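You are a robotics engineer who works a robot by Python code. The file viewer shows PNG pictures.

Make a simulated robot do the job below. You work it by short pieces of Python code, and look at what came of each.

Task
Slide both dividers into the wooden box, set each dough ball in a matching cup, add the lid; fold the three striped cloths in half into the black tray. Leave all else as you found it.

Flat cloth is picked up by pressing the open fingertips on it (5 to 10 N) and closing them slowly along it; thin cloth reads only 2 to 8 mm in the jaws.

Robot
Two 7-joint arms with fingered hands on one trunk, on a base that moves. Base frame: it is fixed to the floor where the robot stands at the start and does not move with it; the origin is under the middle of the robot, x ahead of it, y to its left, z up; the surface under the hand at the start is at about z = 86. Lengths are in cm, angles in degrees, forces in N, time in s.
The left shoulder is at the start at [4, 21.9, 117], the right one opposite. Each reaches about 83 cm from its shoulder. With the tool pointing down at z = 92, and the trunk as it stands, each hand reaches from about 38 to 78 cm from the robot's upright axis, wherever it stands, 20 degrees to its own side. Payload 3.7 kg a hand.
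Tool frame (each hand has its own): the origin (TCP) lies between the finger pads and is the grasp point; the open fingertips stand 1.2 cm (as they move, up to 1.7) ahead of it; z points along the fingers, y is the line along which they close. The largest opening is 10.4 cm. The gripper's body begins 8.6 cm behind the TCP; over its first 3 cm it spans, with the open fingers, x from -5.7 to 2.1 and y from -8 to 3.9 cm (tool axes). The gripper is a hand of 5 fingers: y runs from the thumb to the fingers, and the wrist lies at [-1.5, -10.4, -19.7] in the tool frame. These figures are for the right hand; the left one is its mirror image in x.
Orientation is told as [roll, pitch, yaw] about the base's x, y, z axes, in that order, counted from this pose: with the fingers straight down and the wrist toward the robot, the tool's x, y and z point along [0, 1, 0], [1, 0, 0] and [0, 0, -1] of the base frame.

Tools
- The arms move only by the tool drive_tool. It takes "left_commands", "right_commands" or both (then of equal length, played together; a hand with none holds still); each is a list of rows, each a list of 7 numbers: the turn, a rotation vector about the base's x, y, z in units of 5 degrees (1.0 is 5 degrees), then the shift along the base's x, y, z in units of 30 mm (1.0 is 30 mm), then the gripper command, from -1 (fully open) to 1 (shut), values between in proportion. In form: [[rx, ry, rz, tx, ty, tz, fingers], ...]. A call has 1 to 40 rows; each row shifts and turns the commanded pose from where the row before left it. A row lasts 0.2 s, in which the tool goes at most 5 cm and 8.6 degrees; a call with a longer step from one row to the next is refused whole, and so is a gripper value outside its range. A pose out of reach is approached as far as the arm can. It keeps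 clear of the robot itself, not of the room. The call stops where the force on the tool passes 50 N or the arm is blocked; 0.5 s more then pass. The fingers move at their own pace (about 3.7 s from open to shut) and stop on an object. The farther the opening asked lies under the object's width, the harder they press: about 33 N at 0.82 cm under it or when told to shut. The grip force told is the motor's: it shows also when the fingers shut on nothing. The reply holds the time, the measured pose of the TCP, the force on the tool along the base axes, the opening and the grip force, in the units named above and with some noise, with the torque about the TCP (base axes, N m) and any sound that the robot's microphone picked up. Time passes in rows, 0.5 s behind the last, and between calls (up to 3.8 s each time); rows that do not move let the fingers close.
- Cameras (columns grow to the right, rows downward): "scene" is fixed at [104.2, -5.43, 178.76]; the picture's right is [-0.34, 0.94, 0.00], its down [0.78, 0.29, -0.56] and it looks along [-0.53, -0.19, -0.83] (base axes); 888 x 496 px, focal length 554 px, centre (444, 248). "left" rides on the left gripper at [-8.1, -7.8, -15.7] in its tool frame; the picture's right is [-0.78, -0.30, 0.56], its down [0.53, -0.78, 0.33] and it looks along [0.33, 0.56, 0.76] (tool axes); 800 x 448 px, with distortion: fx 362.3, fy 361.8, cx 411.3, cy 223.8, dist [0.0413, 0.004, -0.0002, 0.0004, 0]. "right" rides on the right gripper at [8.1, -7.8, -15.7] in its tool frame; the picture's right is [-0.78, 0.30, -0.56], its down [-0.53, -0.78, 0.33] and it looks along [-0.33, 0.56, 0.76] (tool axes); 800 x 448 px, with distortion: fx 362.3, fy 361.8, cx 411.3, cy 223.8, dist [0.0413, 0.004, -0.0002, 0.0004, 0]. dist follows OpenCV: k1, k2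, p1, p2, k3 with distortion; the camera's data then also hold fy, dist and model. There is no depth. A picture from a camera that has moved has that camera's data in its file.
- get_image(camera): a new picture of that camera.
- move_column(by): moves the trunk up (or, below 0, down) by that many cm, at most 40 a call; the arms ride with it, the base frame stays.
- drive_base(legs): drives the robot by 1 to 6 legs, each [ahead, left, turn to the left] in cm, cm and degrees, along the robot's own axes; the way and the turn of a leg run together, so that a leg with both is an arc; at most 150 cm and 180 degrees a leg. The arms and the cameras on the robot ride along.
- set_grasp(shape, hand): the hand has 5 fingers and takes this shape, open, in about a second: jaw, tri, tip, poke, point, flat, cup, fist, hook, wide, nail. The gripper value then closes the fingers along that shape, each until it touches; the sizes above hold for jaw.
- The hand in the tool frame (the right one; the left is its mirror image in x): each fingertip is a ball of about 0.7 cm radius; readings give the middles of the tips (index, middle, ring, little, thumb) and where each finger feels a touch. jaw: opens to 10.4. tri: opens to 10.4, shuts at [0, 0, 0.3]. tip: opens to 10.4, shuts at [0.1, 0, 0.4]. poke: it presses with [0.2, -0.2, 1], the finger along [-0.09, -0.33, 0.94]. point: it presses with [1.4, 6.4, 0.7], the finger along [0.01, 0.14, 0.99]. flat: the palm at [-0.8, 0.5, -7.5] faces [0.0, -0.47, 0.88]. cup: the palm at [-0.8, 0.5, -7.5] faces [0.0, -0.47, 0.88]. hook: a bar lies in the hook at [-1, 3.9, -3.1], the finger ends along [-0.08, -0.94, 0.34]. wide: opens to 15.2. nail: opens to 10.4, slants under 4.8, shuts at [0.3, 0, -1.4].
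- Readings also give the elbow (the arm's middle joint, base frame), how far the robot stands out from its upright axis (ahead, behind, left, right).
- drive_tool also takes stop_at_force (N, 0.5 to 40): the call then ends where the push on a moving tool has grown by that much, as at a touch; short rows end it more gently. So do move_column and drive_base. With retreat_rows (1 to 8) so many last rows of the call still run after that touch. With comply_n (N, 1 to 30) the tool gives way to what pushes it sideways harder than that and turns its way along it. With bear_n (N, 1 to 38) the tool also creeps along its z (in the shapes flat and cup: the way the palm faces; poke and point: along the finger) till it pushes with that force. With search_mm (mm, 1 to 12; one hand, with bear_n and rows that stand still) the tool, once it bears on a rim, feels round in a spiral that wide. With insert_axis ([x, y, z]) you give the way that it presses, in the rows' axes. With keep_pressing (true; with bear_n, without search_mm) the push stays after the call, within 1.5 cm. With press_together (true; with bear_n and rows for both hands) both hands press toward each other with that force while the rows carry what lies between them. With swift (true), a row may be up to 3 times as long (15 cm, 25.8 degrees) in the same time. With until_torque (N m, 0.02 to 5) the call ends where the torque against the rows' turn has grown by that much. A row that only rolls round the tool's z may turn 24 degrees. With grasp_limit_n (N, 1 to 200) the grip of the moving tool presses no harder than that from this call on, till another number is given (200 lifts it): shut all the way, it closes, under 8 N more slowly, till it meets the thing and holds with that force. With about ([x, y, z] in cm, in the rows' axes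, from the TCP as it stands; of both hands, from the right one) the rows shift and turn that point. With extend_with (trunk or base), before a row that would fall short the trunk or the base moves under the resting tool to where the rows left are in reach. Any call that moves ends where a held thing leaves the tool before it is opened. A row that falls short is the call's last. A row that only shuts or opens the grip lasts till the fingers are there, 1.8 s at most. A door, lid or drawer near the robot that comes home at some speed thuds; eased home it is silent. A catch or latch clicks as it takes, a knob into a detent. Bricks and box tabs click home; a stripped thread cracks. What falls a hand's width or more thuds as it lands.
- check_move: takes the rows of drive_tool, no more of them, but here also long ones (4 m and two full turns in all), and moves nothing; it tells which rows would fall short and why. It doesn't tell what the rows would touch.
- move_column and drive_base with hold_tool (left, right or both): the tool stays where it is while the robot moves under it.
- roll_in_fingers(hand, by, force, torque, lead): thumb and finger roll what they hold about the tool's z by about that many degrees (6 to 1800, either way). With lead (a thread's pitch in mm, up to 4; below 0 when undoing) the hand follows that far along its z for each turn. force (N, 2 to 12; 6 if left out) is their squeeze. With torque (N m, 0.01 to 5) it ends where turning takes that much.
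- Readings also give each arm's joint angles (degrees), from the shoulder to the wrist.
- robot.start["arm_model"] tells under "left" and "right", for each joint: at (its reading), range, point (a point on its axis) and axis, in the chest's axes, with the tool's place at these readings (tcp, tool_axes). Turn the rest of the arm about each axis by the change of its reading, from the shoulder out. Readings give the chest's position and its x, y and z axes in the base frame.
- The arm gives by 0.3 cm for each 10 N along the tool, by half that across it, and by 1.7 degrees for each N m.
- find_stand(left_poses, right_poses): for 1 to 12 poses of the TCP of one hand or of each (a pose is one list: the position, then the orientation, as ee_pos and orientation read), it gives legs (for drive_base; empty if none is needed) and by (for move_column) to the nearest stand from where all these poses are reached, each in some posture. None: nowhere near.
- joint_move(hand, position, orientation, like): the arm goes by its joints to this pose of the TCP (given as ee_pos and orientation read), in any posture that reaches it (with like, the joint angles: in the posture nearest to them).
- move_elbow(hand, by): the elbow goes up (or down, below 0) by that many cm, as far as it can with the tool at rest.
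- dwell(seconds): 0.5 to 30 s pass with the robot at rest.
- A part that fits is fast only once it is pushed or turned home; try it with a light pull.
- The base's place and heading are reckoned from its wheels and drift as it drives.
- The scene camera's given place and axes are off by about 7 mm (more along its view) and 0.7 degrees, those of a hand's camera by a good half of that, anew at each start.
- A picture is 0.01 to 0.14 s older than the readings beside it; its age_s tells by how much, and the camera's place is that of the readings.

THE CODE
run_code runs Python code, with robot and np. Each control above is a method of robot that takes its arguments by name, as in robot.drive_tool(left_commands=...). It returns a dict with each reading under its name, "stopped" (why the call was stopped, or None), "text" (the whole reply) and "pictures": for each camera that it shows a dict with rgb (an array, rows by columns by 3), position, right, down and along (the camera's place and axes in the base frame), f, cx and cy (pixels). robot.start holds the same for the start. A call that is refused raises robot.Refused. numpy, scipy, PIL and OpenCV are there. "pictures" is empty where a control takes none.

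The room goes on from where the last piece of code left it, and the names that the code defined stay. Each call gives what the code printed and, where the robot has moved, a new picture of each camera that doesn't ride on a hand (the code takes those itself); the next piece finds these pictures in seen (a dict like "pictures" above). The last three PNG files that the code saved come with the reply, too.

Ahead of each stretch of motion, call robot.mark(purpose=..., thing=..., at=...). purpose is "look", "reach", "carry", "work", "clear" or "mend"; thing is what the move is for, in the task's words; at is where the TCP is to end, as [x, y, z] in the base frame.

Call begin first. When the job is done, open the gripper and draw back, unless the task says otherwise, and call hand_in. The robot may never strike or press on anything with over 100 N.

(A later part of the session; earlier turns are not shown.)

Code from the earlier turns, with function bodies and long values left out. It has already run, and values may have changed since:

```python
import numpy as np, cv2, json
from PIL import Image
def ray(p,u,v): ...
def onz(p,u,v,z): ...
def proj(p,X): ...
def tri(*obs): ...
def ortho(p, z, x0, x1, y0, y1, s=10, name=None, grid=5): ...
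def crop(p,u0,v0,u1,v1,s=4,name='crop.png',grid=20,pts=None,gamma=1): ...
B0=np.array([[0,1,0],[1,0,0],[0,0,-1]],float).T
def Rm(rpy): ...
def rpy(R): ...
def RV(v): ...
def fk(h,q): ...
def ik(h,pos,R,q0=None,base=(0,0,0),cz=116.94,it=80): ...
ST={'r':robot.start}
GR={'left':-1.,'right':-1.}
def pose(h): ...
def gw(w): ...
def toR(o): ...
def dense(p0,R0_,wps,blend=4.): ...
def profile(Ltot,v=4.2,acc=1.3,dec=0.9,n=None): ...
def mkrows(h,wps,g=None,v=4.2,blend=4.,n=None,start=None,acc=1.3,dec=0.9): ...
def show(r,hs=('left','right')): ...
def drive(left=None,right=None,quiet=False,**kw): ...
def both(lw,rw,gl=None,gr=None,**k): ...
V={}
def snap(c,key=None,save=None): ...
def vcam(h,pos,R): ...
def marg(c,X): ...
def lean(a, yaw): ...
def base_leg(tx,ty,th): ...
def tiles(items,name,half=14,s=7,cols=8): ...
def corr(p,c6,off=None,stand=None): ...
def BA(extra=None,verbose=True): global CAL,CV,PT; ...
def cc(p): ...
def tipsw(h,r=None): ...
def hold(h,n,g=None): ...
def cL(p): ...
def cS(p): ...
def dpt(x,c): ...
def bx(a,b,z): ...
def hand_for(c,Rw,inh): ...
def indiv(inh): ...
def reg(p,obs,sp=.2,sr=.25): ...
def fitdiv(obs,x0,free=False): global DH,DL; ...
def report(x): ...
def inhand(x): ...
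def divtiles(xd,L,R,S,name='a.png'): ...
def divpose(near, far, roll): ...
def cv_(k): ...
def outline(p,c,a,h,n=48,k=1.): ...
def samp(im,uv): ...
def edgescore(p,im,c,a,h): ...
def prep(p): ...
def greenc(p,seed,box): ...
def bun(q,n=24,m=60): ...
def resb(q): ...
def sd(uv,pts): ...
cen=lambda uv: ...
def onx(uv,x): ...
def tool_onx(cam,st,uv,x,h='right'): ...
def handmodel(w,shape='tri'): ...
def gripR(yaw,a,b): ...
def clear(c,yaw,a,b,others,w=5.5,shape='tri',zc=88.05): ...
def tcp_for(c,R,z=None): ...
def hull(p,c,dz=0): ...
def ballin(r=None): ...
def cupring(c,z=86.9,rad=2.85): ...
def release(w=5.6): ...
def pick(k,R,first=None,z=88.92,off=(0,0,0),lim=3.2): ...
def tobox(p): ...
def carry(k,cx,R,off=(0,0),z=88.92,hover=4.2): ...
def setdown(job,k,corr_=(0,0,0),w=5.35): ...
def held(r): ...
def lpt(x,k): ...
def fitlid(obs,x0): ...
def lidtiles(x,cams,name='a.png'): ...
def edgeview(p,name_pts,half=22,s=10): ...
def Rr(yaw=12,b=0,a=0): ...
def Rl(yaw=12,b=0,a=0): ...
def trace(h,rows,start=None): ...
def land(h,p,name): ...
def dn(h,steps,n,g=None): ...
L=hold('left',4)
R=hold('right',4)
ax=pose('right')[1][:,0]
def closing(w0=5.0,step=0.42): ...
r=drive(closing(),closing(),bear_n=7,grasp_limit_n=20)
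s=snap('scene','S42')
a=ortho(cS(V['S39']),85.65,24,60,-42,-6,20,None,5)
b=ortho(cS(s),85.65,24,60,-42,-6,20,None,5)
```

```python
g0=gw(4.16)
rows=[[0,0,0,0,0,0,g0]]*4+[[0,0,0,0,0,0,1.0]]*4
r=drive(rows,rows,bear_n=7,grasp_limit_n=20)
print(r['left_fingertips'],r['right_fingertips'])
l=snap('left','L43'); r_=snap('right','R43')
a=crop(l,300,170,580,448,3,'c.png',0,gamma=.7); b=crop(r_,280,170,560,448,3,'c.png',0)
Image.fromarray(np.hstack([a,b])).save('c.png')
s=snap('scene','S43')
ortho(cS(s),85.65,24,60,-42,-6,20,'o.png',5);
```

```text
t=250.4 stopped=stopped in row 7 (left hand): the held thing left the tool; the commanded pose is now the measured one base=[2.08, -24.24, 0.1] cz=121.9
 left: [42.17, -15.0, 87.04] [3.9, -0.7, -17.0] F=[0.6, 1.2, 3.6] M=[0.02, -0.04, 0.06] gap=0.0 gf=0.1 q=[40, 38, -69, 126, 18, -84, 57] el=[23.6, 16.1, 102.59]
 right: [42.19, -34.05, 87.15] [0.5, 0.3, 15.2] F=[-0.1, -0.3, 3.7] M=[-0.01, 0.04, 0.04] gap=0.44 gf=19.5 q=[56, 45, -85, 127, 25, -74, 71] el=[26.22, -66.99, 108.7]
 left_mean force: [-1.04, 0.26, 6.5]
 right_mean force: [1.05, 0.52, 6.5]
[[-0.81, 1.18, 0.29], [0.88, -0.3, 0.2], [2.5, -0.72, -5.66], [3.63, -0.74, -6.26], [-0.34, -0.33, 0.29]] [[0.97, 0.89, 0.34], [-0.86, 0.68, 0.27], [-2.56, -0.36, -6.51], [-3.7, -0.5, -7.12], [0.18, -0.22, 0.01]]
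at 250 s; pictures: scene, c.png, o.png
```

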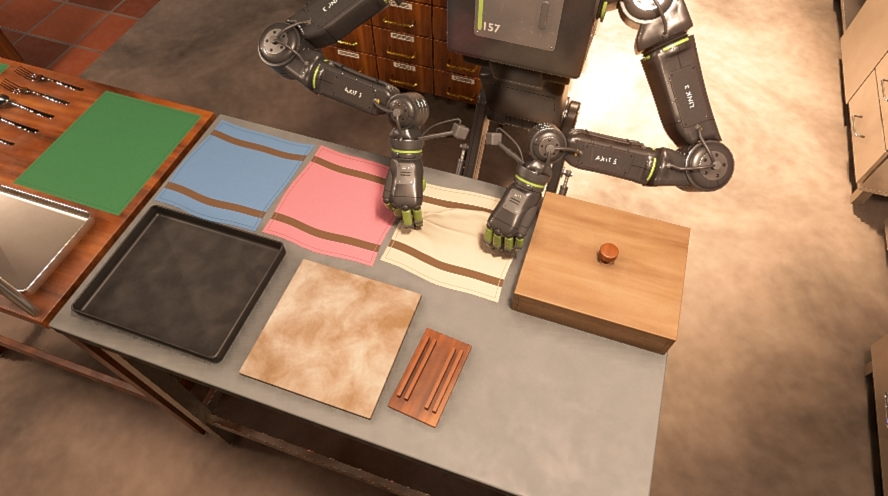

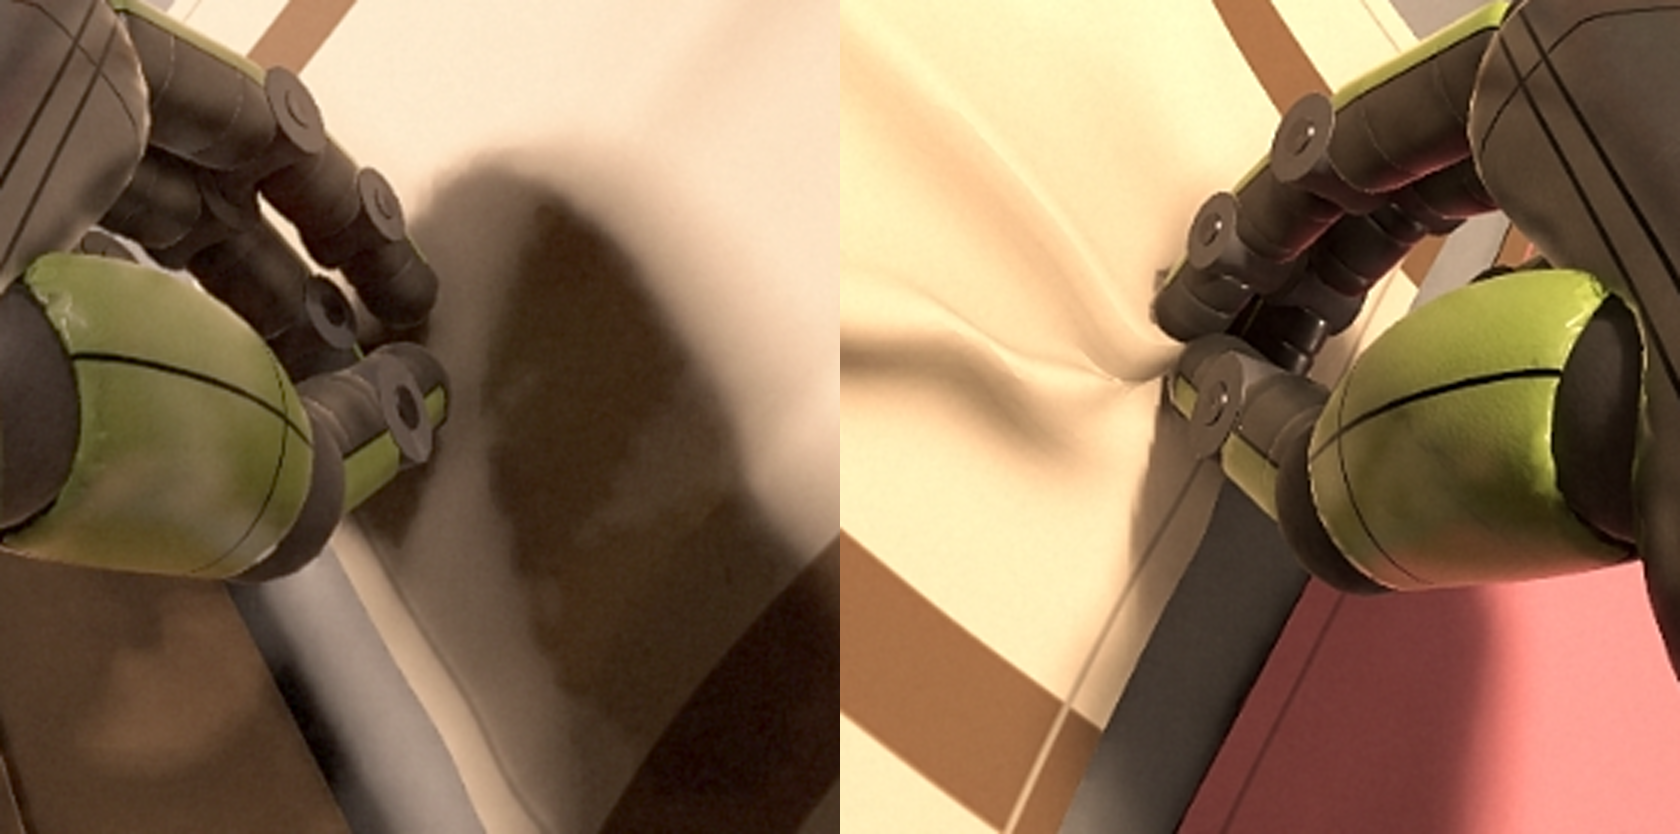

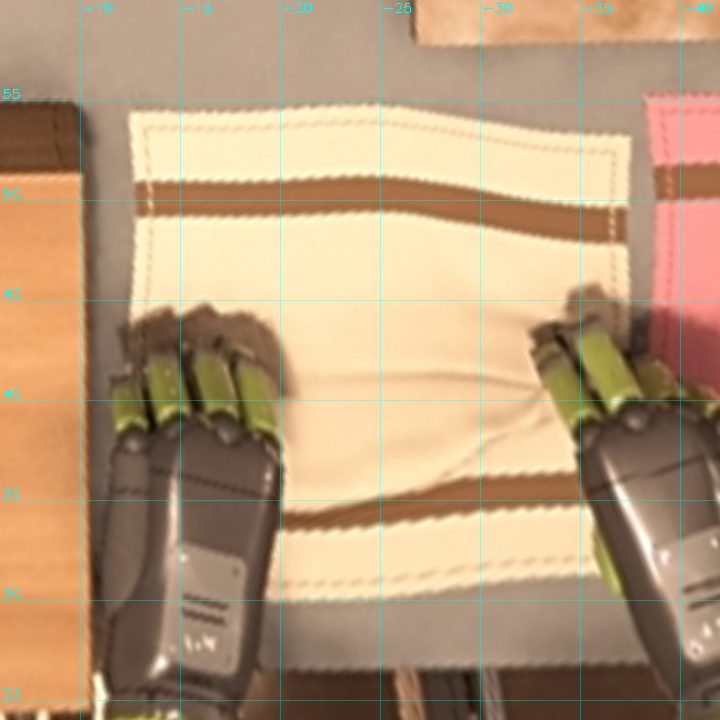

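```python
robot.mark(purpose='mend',thing='cream striped cloth',at=[41.95,-15.9,87.1])
RL0=RV([0,0,-15])@RV([-0.5,0,0])@RV([0,-0.3,0])@B0
p0,R0=pose('left')
rows=mkrows('left',[(p0+[0,-0.1,0.8],None),([41.95,-15.9,87.9],RL0)],g=lambda u:1.0 if u<0.15 else gw(6),n=5,blend=.3)
rows+=hold('left',5,gw(6))
r=drive(rows)
r=drive(dn('left',[.3,.2],7),bear_n=7.5)
print(r['left_fingertips'])
l=snap('left','L44','l.png')
```

```text
t=252.6 stopped=None base=[2.08, -24.24, 0.1] cz=121.9
 left: [41.98, -15.97, 87.77] [-0.2, 0.0, -15.2] F=[-0.1, 0.1, 0.0] M=[-0.03, -0.01, -0.01] gap=5.98 gf=0.1 q=[40, 38, -67, 126, 21, -83, 59] el=[23.61, 15.9, 102.4]
 left_mean force: [-0.2, -0.01, -0.04]
 right_mean force: [0.99, -0.41, 4.05]
t=254.5 stopped=None base=[2.08, -24.24, 0.1] cz=121.9
 left: [42.01, -16.02, 87.06] [-0.3, -0.2, -15.4] F=[-0.5, 1.6, 9.4] M=[0.06, 0.28, -0.07] gap=6.04 gf=0.0 q=[39, 38, -67, 125, 20, -82, 59] el=[23.31, 15.89, 102.09]
 left_mean force: [-0.41, 1.34, 8.64]
 right_mean force: [1.29, -0.38, 3.89]
[[-0.76, 3.72, 0.39], [0.85, 3.65, 0.42], [2.5, -0.72, -5.66], [3.63, -0.74, -6.26], [0.14, -3.93, 0.25]]
at 255 s; pictures: scene, l.png
```

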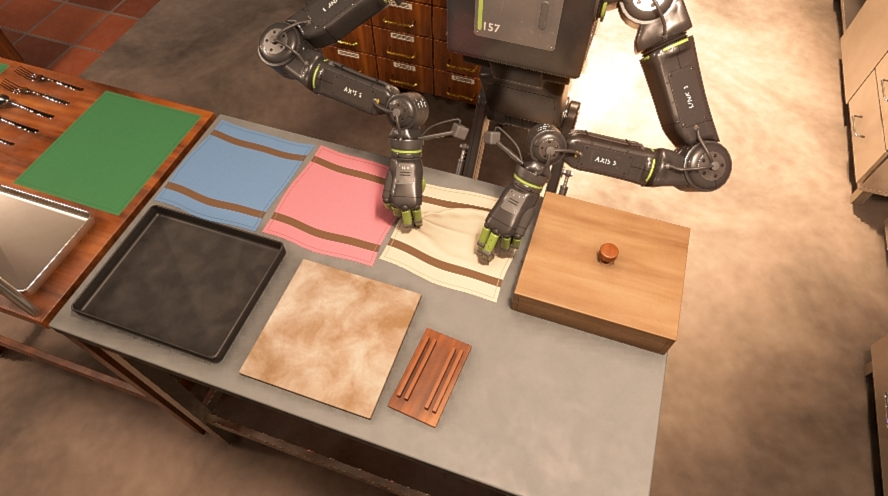

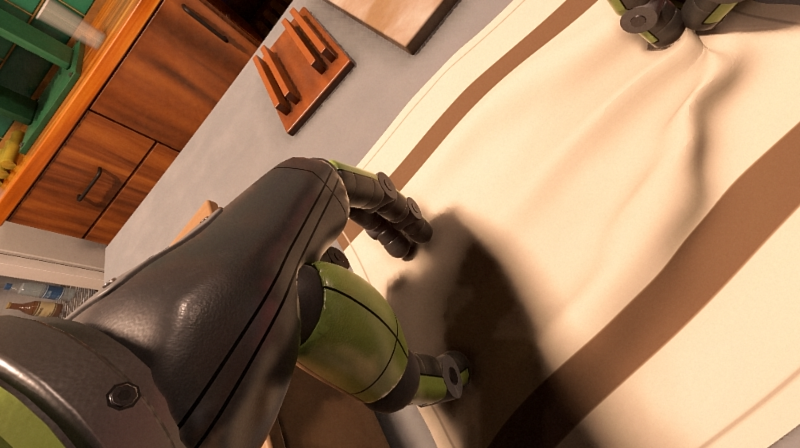

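```python
L=hold('left',4)
ax=pose('left')[1][:,0]
for i in (0,1): L[i][:3]=[float(x) for x in ax*0.55/5]
r=drive(L,bear_n=8)
print(r['left_fingertips'])
robot.mark(purpose='reach',thing='cream striped cloth',at=[41.95,-15.9,87.1])
r=drive(hold('left',2,1.0),bear_n=8,grasp_limit_n=7)
print(r['left_fingertips'])
l=snap('left','L45','l.png')
```

```text
t=255.8 stopped=None base=[2.09, -24.24, 0.1] cz=121.91
 left: [42.2, -16.09, 87.09] [-0.4, 0.3, -15.3] F=[2.6, -0.4, 6.4] M=[-0.05, -0.18, 0.02] gap=5.24 gf=1.1 q=[40, 37, -67, 125, 20, -82, 59] el=[23.4, 15.8, 102.2]
 left_mean force: [2.14, -0.08, 6.65]
 right_mean force: [0.67, -0.17, 4.2]
[[-0.88, 3.3, 0.42], [0.81, 3.46, 0.33], [2.5, -0.7, -6.02], [3.61, -0.66, -6.61], [-0.01, -3.4, 0.32]]
t=256.7 stopped=None base=[2.08, -24.24, 0.1] cz=121.91
 left: [42.11, -16.11, 87.01] [-0.5, 0.3, -15.2] F=[1.6, 0.2, 7.2] M=[-0.17, -0.3, 0.07] gap=3.81 gf=7.5 q=[39, 37, -67, 125, 20, -82, 59] el=[23.41, 15.8, 102.1]
 left_mean force: [1.21, 0.1, 7.75]
 right_mean force: [1.1, -0.3, 3.96]
[[-0.91, 2.74, 0.42], [0.88, 2.42, 0.33], [2.52, -0.63, -6.26], [3.59, -0.56, -6.82], [-0.07, -2.18, 0.23]]
at 257 s; pictures: scene, l.png
```

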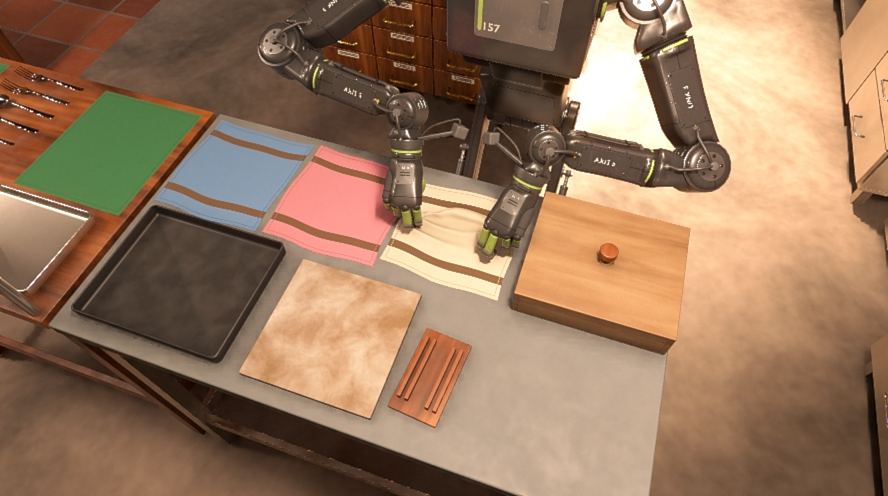

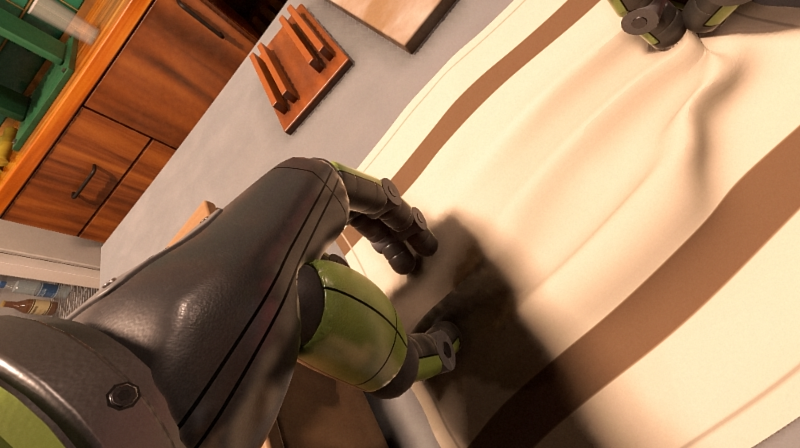

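```python
r=drive(hold('left',8,1.0),bear_n=8,grasp_limit_n=7.5)
print(r['left_fingertips'])
l=snap('left','L46','l.png')
```

```text
t=258.8 stopped=None base=[2.08, -24.24, 0.1] cz=121.91
 left: [42.32, -16.13, 87.06] [-0.6, 0.0, -15.1] F=[5.3, -1.2, 8.4] M=[-0.14, -0.22, 0.09] gap=1.18 gf=7.5 q=[39, 37, -67, 125, 20, -82, 59] el=[23.41, 15.8, 102.1]
 left_mean force: [4.69, -1.05, 7.74]
 right_mean force: [0.72, -0.2, 4.22]
[[-0.94, 1.53, 0.42], [0.84, 0.88, 0.22], [2.53, -0.54, -6.55], [3.71, -0.47, -7.07], [-0.11, -0.56, 0.09]]
at 259 s; pictures: scene, l.png
```

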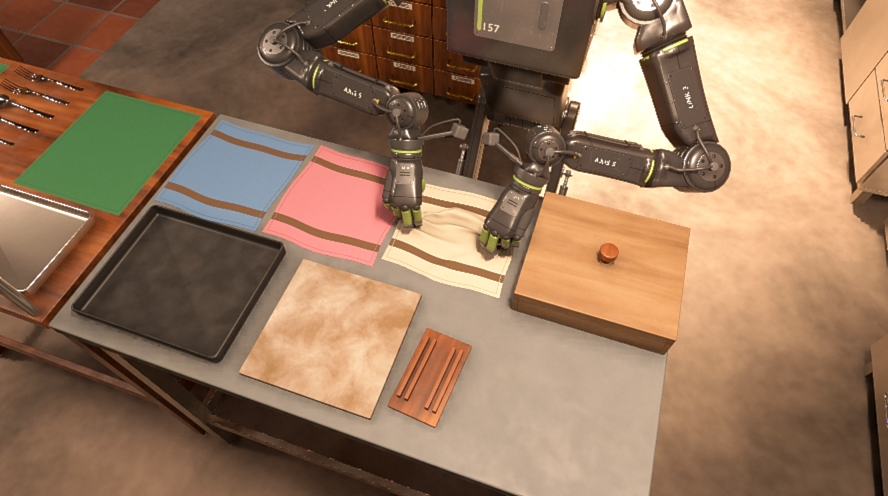

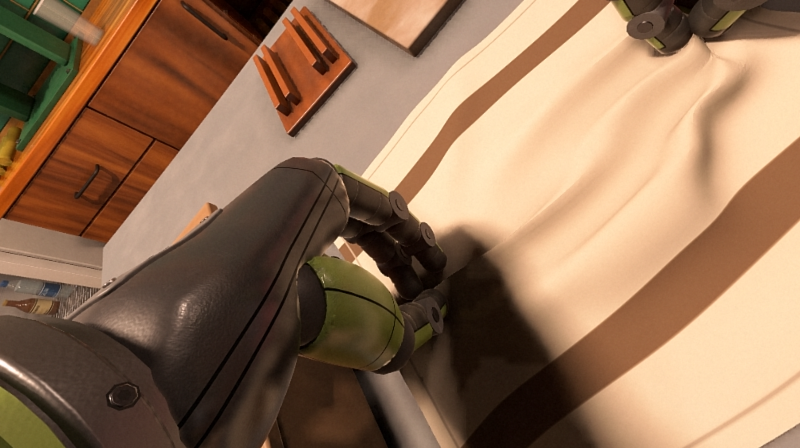

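```python
r=drive(hold('left',3,1.0),bear_n=7,grasp_limit_n=20)
print(r['left_fingertips'])
l=snap('left','L47'); r_=snap('right','R47','r.png')
a=crop(V['L46'],300,170,580,448,3,'c.png',0,gamma=.6); b=crop(l,300,170,580,448,3,'c.png',0,gamma=.6)
Image.fromarray(np.hstack([a,b])).save('c.png')
s=snap('scene','S47')
ortho(cS(s),85.65,24,60,-42,-6,20,'o.png',5);
```

```text
t=259.9 stopped=None base=[2.08, -24.24, 0.1] cz=121.91
 left: [42.27, -16.08, 86.99] [-0.6, 0.3, -15.1] F=[4.0, -0.5, 7.0] M=[-0.08, -0.15, 0.09] gap=0.3 gf=19.7 q=[39, 37, -67, 125, 21, -82, 59] el=[23.41, 15.8, 102.1]
 left_mean force: [3.74, -1.7, 6.65]
 right_mean force: [1.05, 0.18, 4.1]
[[-0.86, 0.88, 0.41], [0.91, 0.08, 0.15], [2.51, -0.41, -6.54], [3.74, -0.59, -7.14], [-0.2, 0.34, -0.23]]
at 260 s; pictures: scene, r.png, c.png, o.png
```

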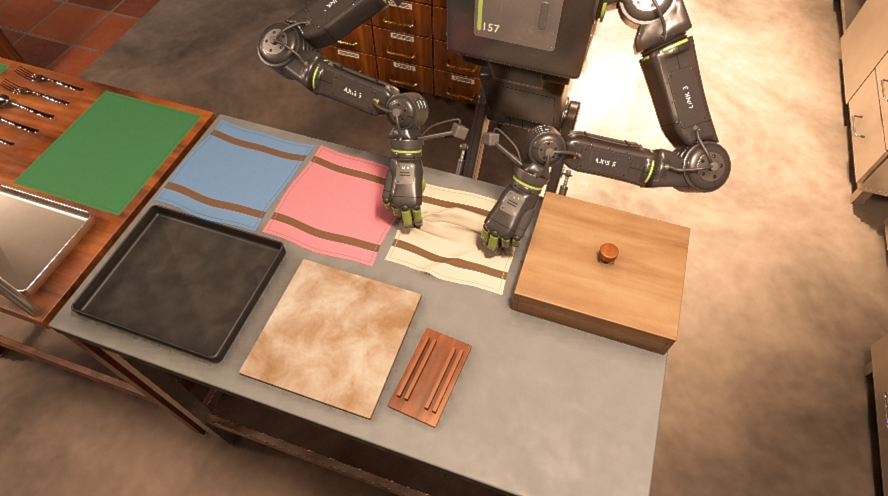

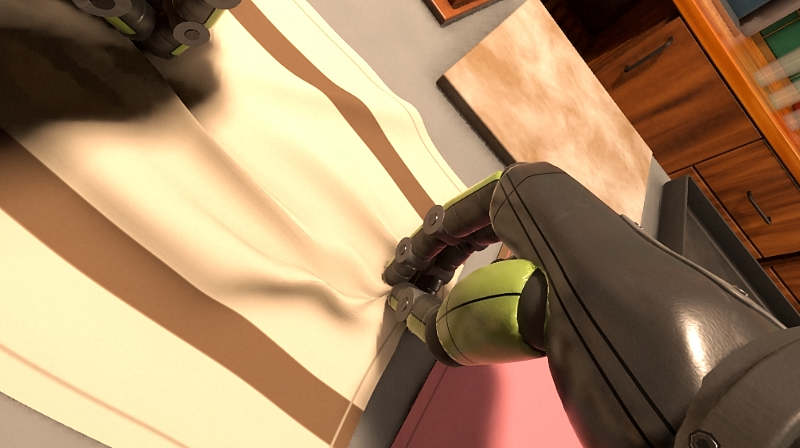

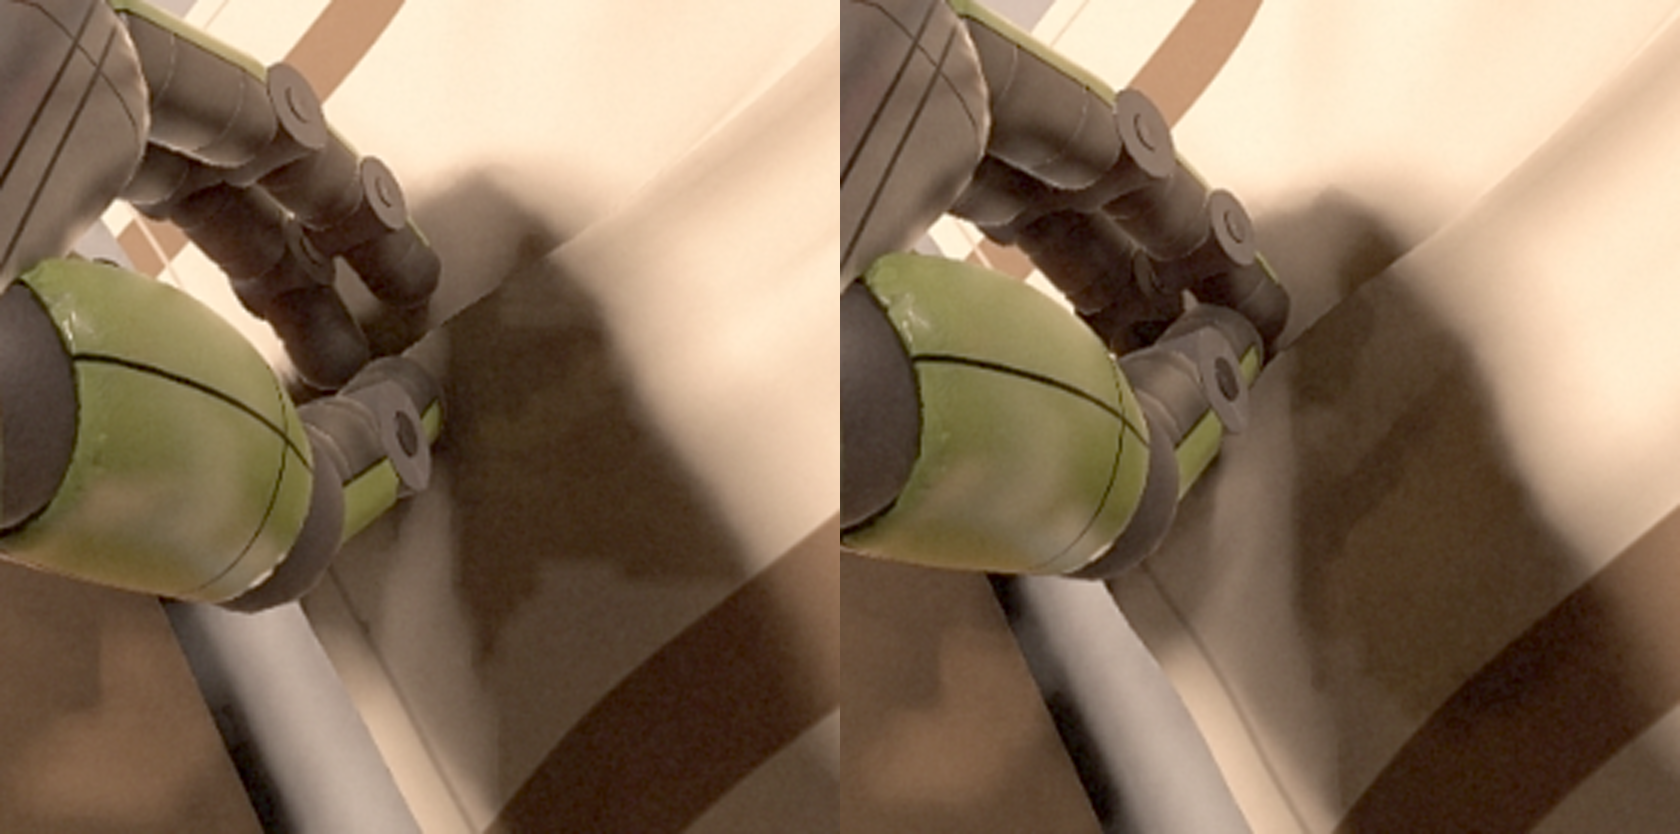

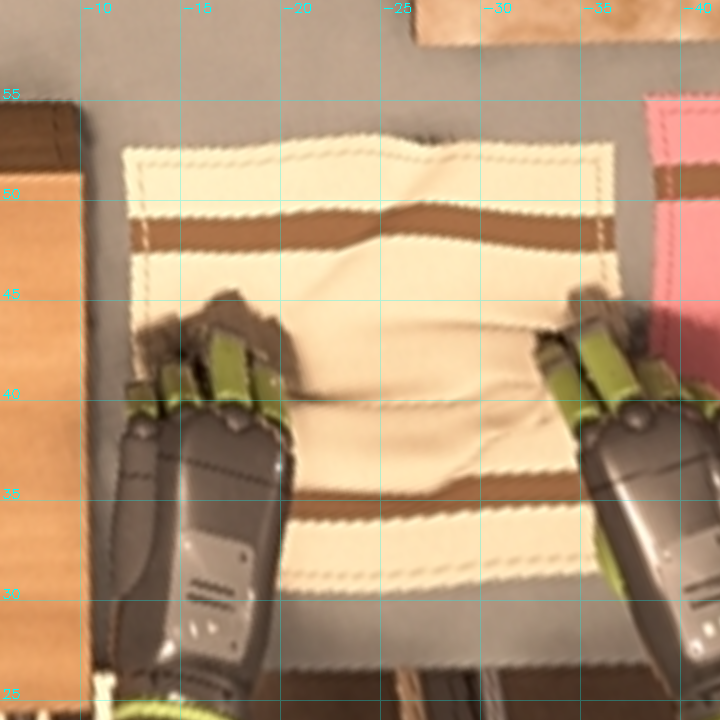

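```python
robot.mark(purpose='work',thing='cream striped cloth',at=[42.2,-34.1,92.0])
def up(h,steps,dx=0,dy=0):
    T=sum(steps); return [[0,0,0,dx*d/T/3,dy*d/T/3,d/3,1.0] for d in steps]
GR['right']=1.0
st=[.3,.6,.8,1.0,1.0,.8,.5]
r=drive(up('left',st),up('right',st))
print(r['left_fingertips'],r['right_fingertips'])
l=snap('left','L48','l.png'); r_=snap('right','R48','r.png')
```

```text
t=261.1 stopped=stopped in row 4 (left hand): the held thing left the tool; the commanded pose is now the measured one base=[2.08, -24.24, 0.1] cz=121.91
 left: [41.93, -16.03, 89.02] [-0.5, 1.1, -15.2] F=[-0.2, 0.2, -0.5] M=[-0.05, -0.05, 0.0] gap=0.0 gf=19.4 q=[41, 37, -65, 127, 24, -86, 58] el=[24.11, 15.71, 102.69]
 right: [42.14, -34.04, 89.51] [0.5, 0.4, 15.2] F=[0.3, -0.3, 0.2] M=[0.05, 0.06, 0.06] gap=0.0 gf=20.1 q=[58, 46, -83, 129, 28, -77, 70] el=[26.62, -67.1, 109.59]
[[-0.88, 0.73, 0.46], [1.06, -0.23, -0.05], [2.51, -0.41, -6.54], [3.73, -0.51, -7.1], [-0.15, 0.32, -0.11]] [[0.8, 0.79, 0.45], [-0.73, 0.48, 0.32], [-2.56, -0.36, -6.51], [-3.7, -0.5, -7.12], [0.29, -0.16, 0.1]]
at 261 s; pictures: scene, l.png, r.png
```

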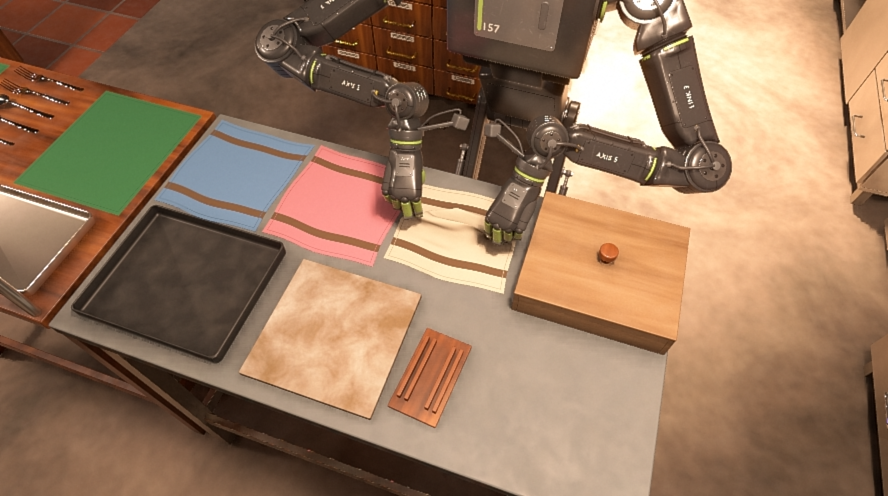

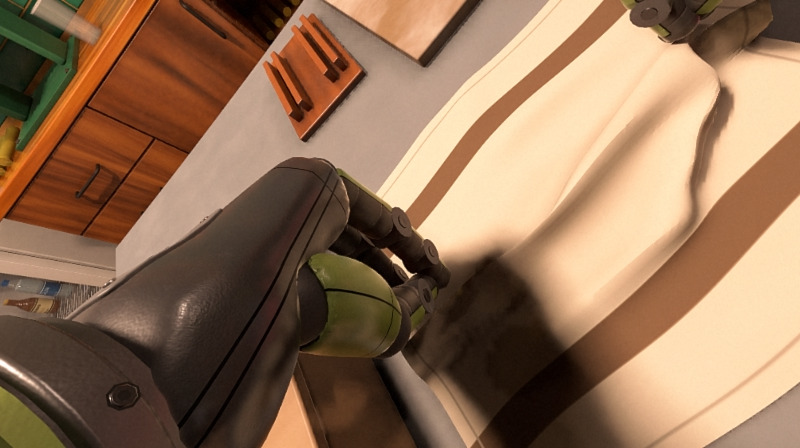

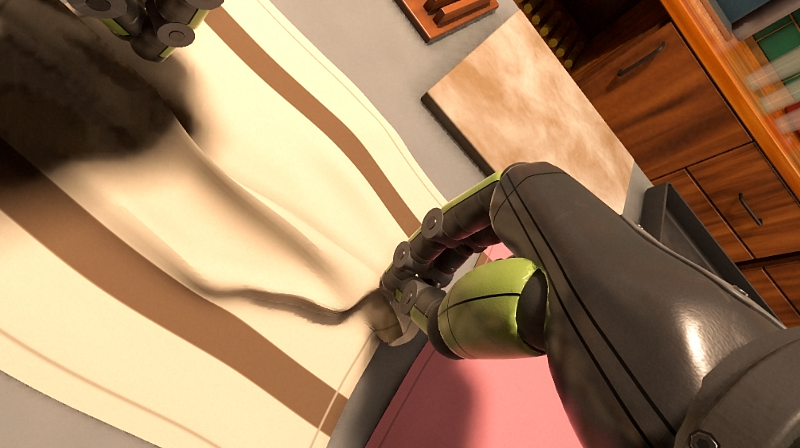

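```python
a=crop(l,300,170,580,448,3,'c.png',0,gamma=.6); b=crop(r_,260,170,540,448,3,'c.png',0,gamma=.7)
Image.fromarray(np.hstack([a,b])).save('c.png')
a=crop(l,560,0,800,150,4,'c2.png',0,gamma=.8); b=crop(r_,30,0,270,150,4,'c2.png',0,gamma=.6)
Image.fromarray(np.hstack([a,b])).save('c2.png')
s=snap('scene','S48')
crop(s,370,160,550,310,6,'o.png',0);
```

```text
at 261 s; pictures: c.png, c2.png, o.png
```

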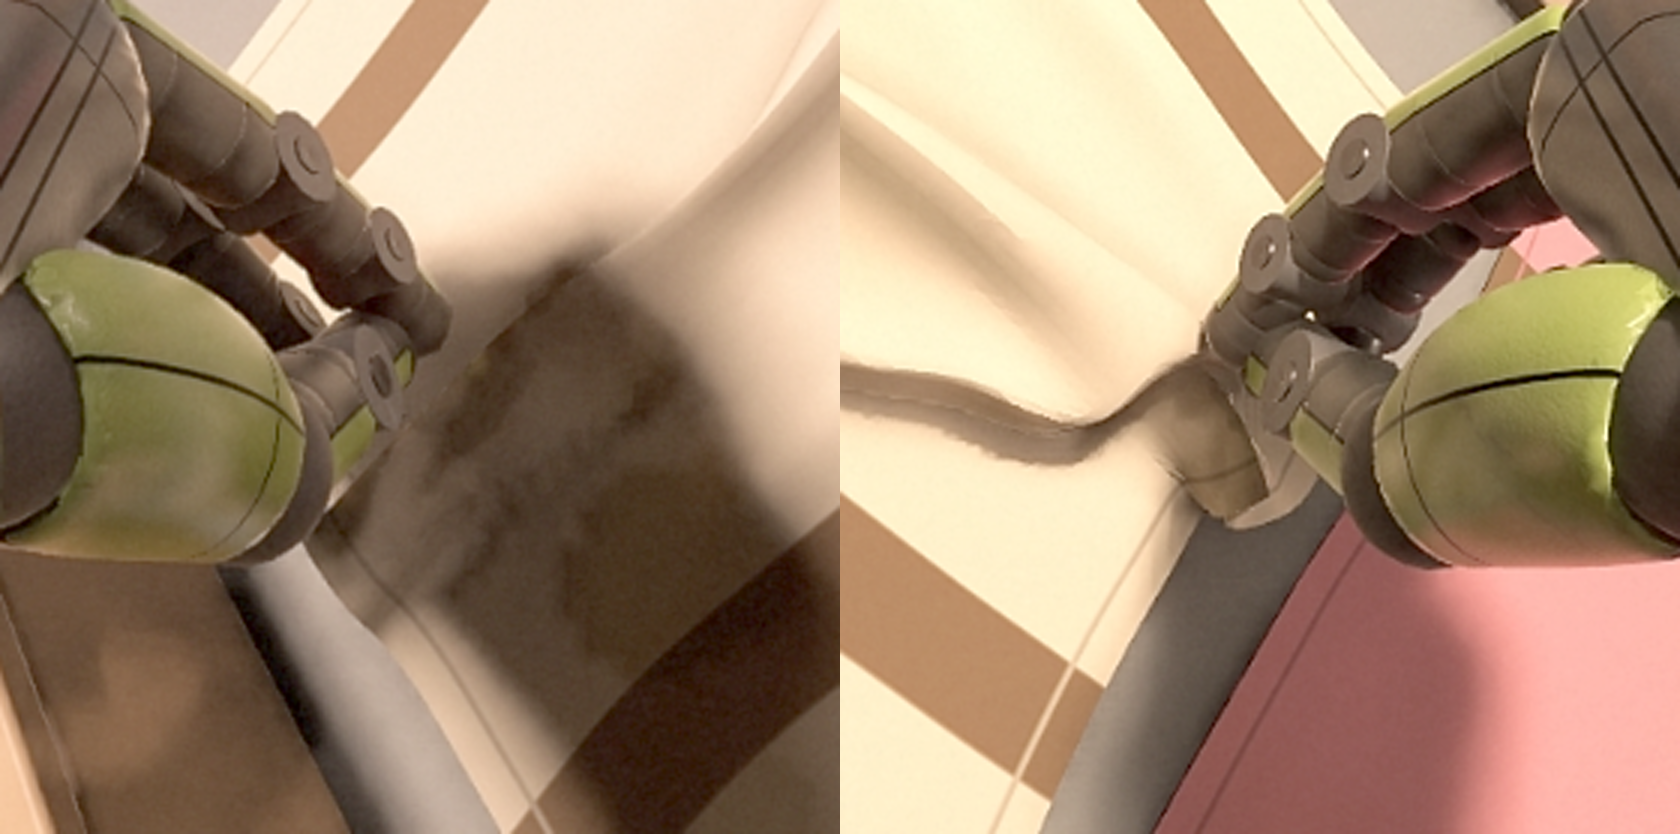

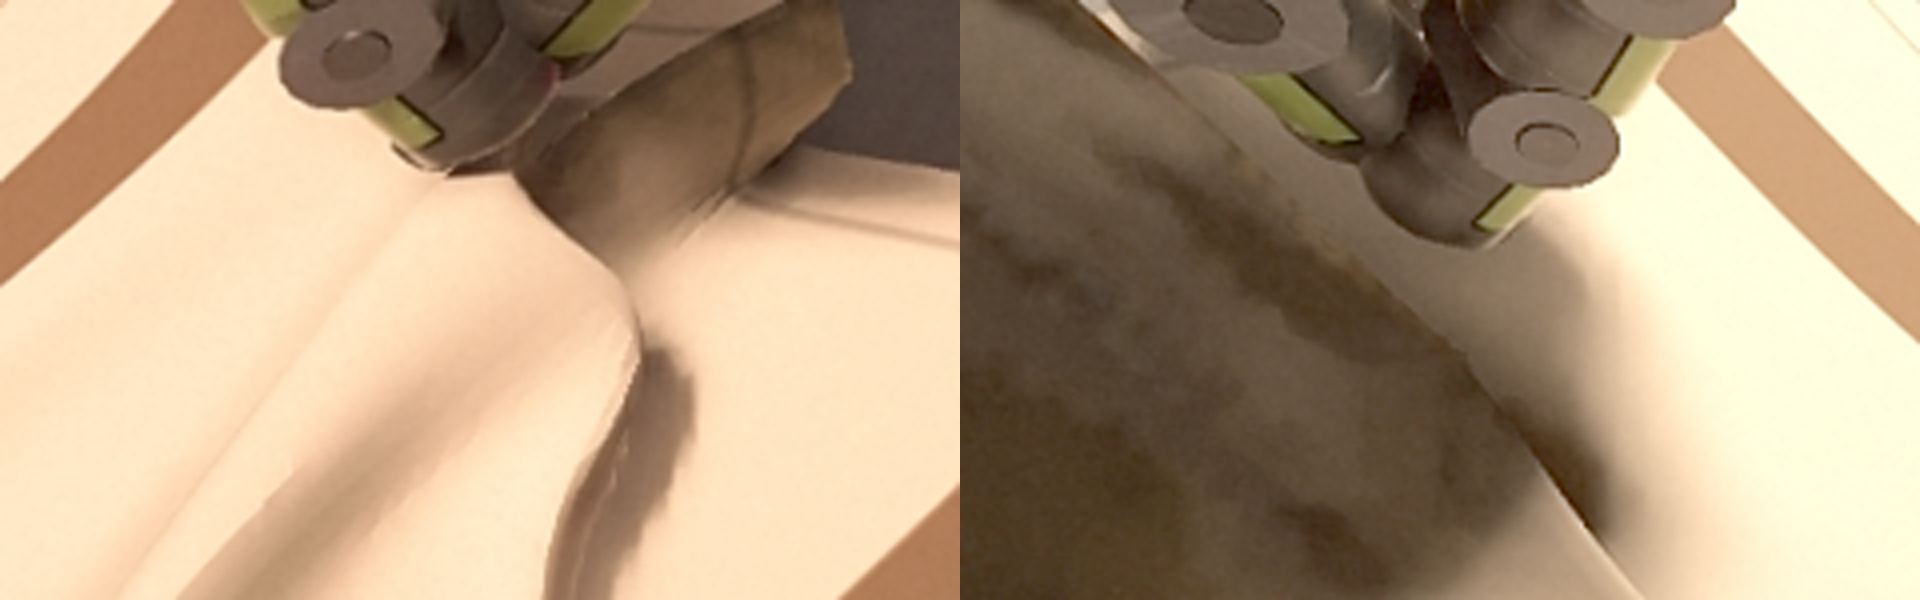

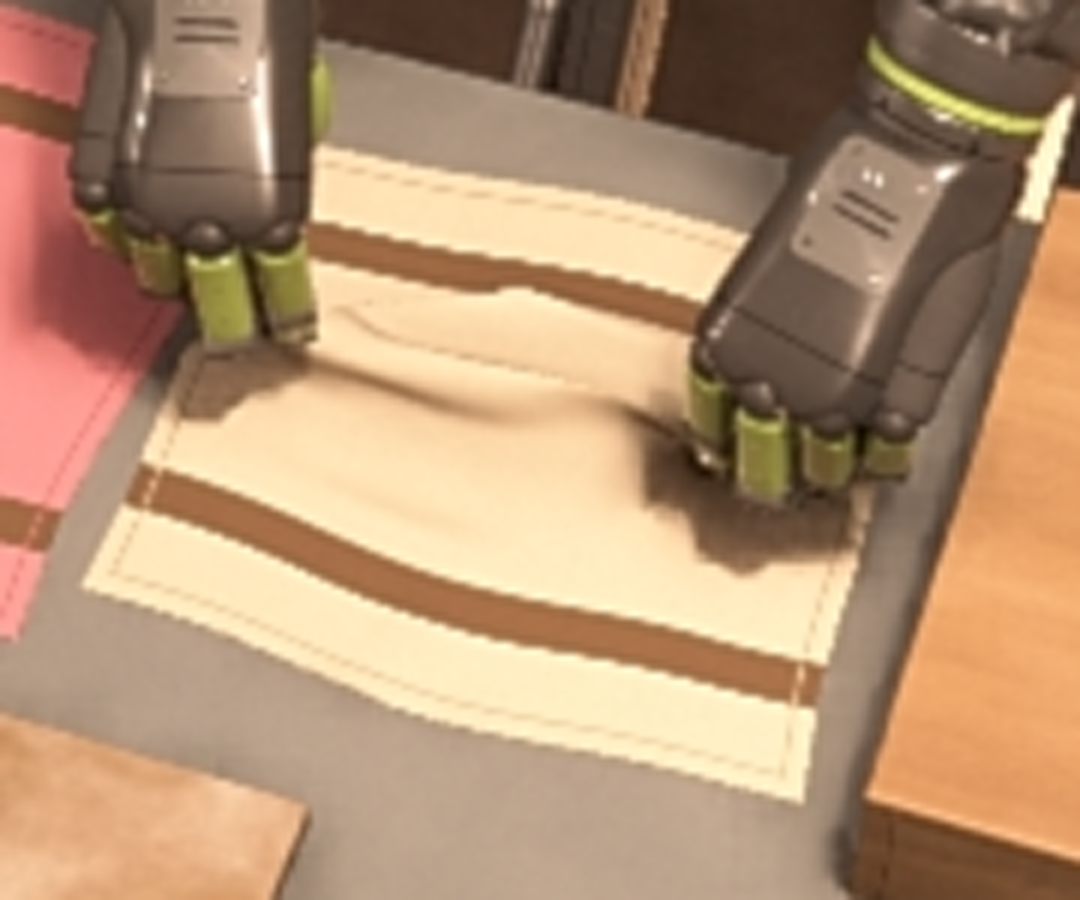

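```python
Lc=cc(V['L48']); Rc=cc(V['R48'])
print('peak',tri((Rc,380,287.3),(Lc,688,43.7)))
print('fold corner',tri((Rc,260+(1228-840)/3,170+522/3),(Lc,560+850/4,72/4)))
print(tipsw('right').round(2),tipsw('left').round(2))
a=ortho(cS(V['S47']),85.65,24,60,-42,-6,20,None,5); b=ortho(cS(V['S48']),85.65,24,60,-42,-6,20,None,5)
Image.fromarray(np.hstack([a,b])).save('o.png')
a=ortho(Lc,85.65,24,60,-42,-6,20,None,5); b=ortho(Rc,85.65,24,60,-42,-6,20,None,5)
Image.fromarray(np.hstack([a,b])).save('o2.png')
```

```text
peak (array([ 42.09, -33.16,  87.11]), [0.06, 0.06])
fold corner (array([ 40.75, -36.13,  85.67]), [0.0, 0.0])
[[ 42.69 -33.06  89.06]
 [ 42.79 -34.62  89.18]
 [ 42.52 -36.65  96.  ]
 [ 42.69 -37.79  96.6 ]
 [ 41.91 -33.8   89.41]] [[ 42.39 -17.07  88.55]
 [ 41.99 -14.95  89.07]
 [ 42.33 -13.48  95.54]
 [ 42.56 -12.27  96.1 ]
 [ 42.2  -16.26  89.13]]
at 261 s; pictures: o.png, o2.png
```

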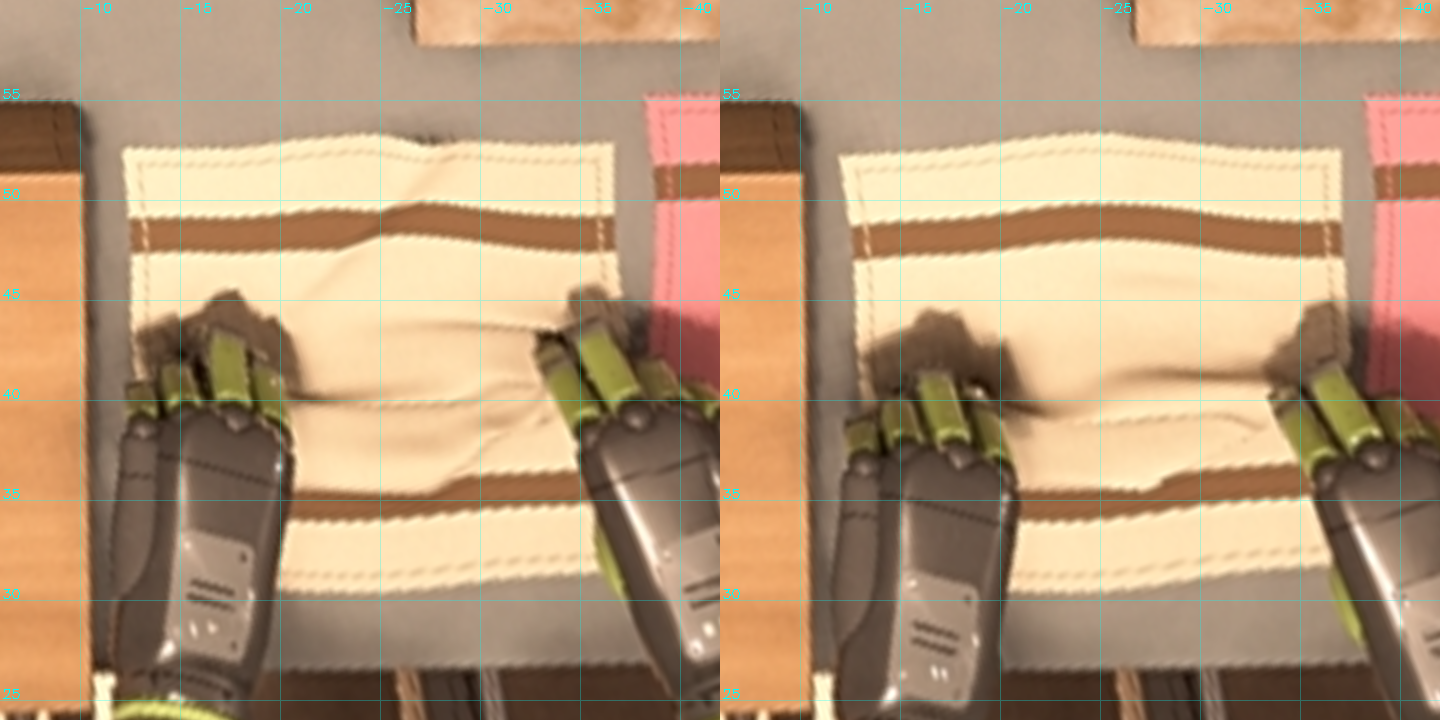

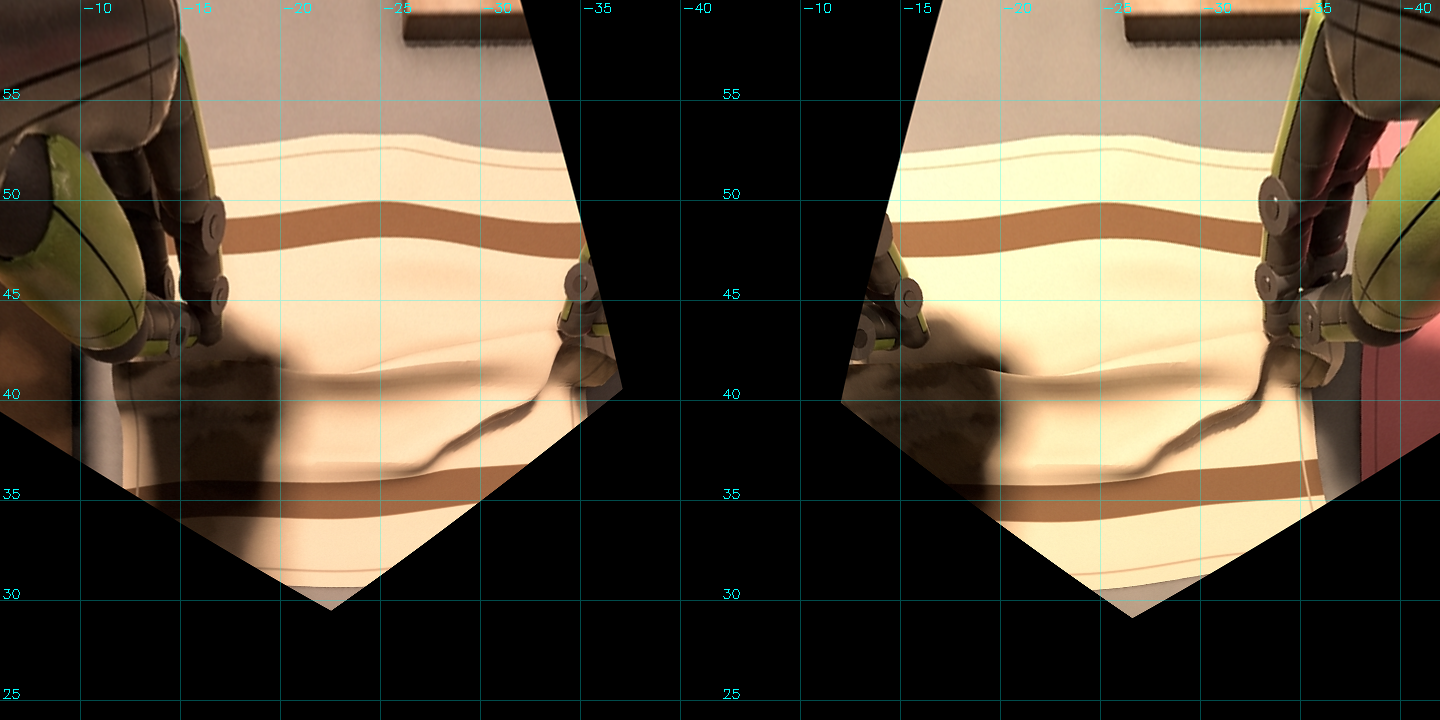

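```python
robot.mark(purpose='mend',thing='cream striped cloth',at=[42.0,-33.6,87.1])
for h in ('left','right'):
    r=robot.set_grasp(shape='jaw',hand=h); ST['r']=r; GR[h]=-1.
show(r); print(r['left_fingertips'],r['right_fingertips'])
RL0=RV([0,0,-14])@RV([0,0.1,0])@B0; RR0=RV([0,0,14])@RV([0,0.3,0])@B0
L,R=both([([41.45,-15.7,88.0],RL0)],[([42.0,-33.7,88.0],RR0)],gl=gw(5),gr=gw(5),v=.3,acc=.15,dec=.1)
print(len(L))
print(robot.check_move(left_commands=L,right_commands=R)['text'])
```

```text
t=263.1 stopped=None base=[2.08, -24.24, 0.1] cz=121.91
 left: [41.93, -16.05, 89.06] [-0.5, 1.1, -15.2] F=[-0.2, 0.2, -0.5] M=[-0.04, -0.05, 0.0] gap=9.65 gf=0.0 q=[41, 37, -65, 127, 24, -86, 58] el=[24.11, 15.71, 102.69]
 right: [42.14, -34.04, 89.48] [0.5, 0.4, 15.2] F=[0.3, -0.2, 0.2] M=[0.02, 0.04, 0.04] gap=9.84 gf=0.0 q=[58, 46, -83, 129, 28, -77, 70] el=[26.62, -67.1, 109.59]
[[-0.63, 5.87, 0.31], [1.12, 5.89, 0.34], [2.76, 5.9, 0.09], [4.28, 5.68, -1.83], [0.03, -6.03, 0.12]] [[0.65, 5.88, 0.28], [-0.96, 5.58, 0.51], [-2.94, 5.39, 0.14], [-4.37, 4.4, -1.36], [0.06, -5.22, 0.31]]
8
every row is in reach
left fingertips at the last pose, as now bent (base frame): [[46.9, -17.7, 87.6], [47.4, -16.0, 87.5], [47.8, -14.5, 87.8], [48.0, -12.9, 89.8], [35.6, -14.2, 87.8]]
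right fingertips at the last pose, as now bent (base frame): [[47.5, -31.8, 87.7], [48.0, -33.4, 87.6], [48.5, -35.0, 88.0], [48.4, -36.6, 89.8], [36.3, -35.2, 87.8]]
at 264 s; pictures: scene
```

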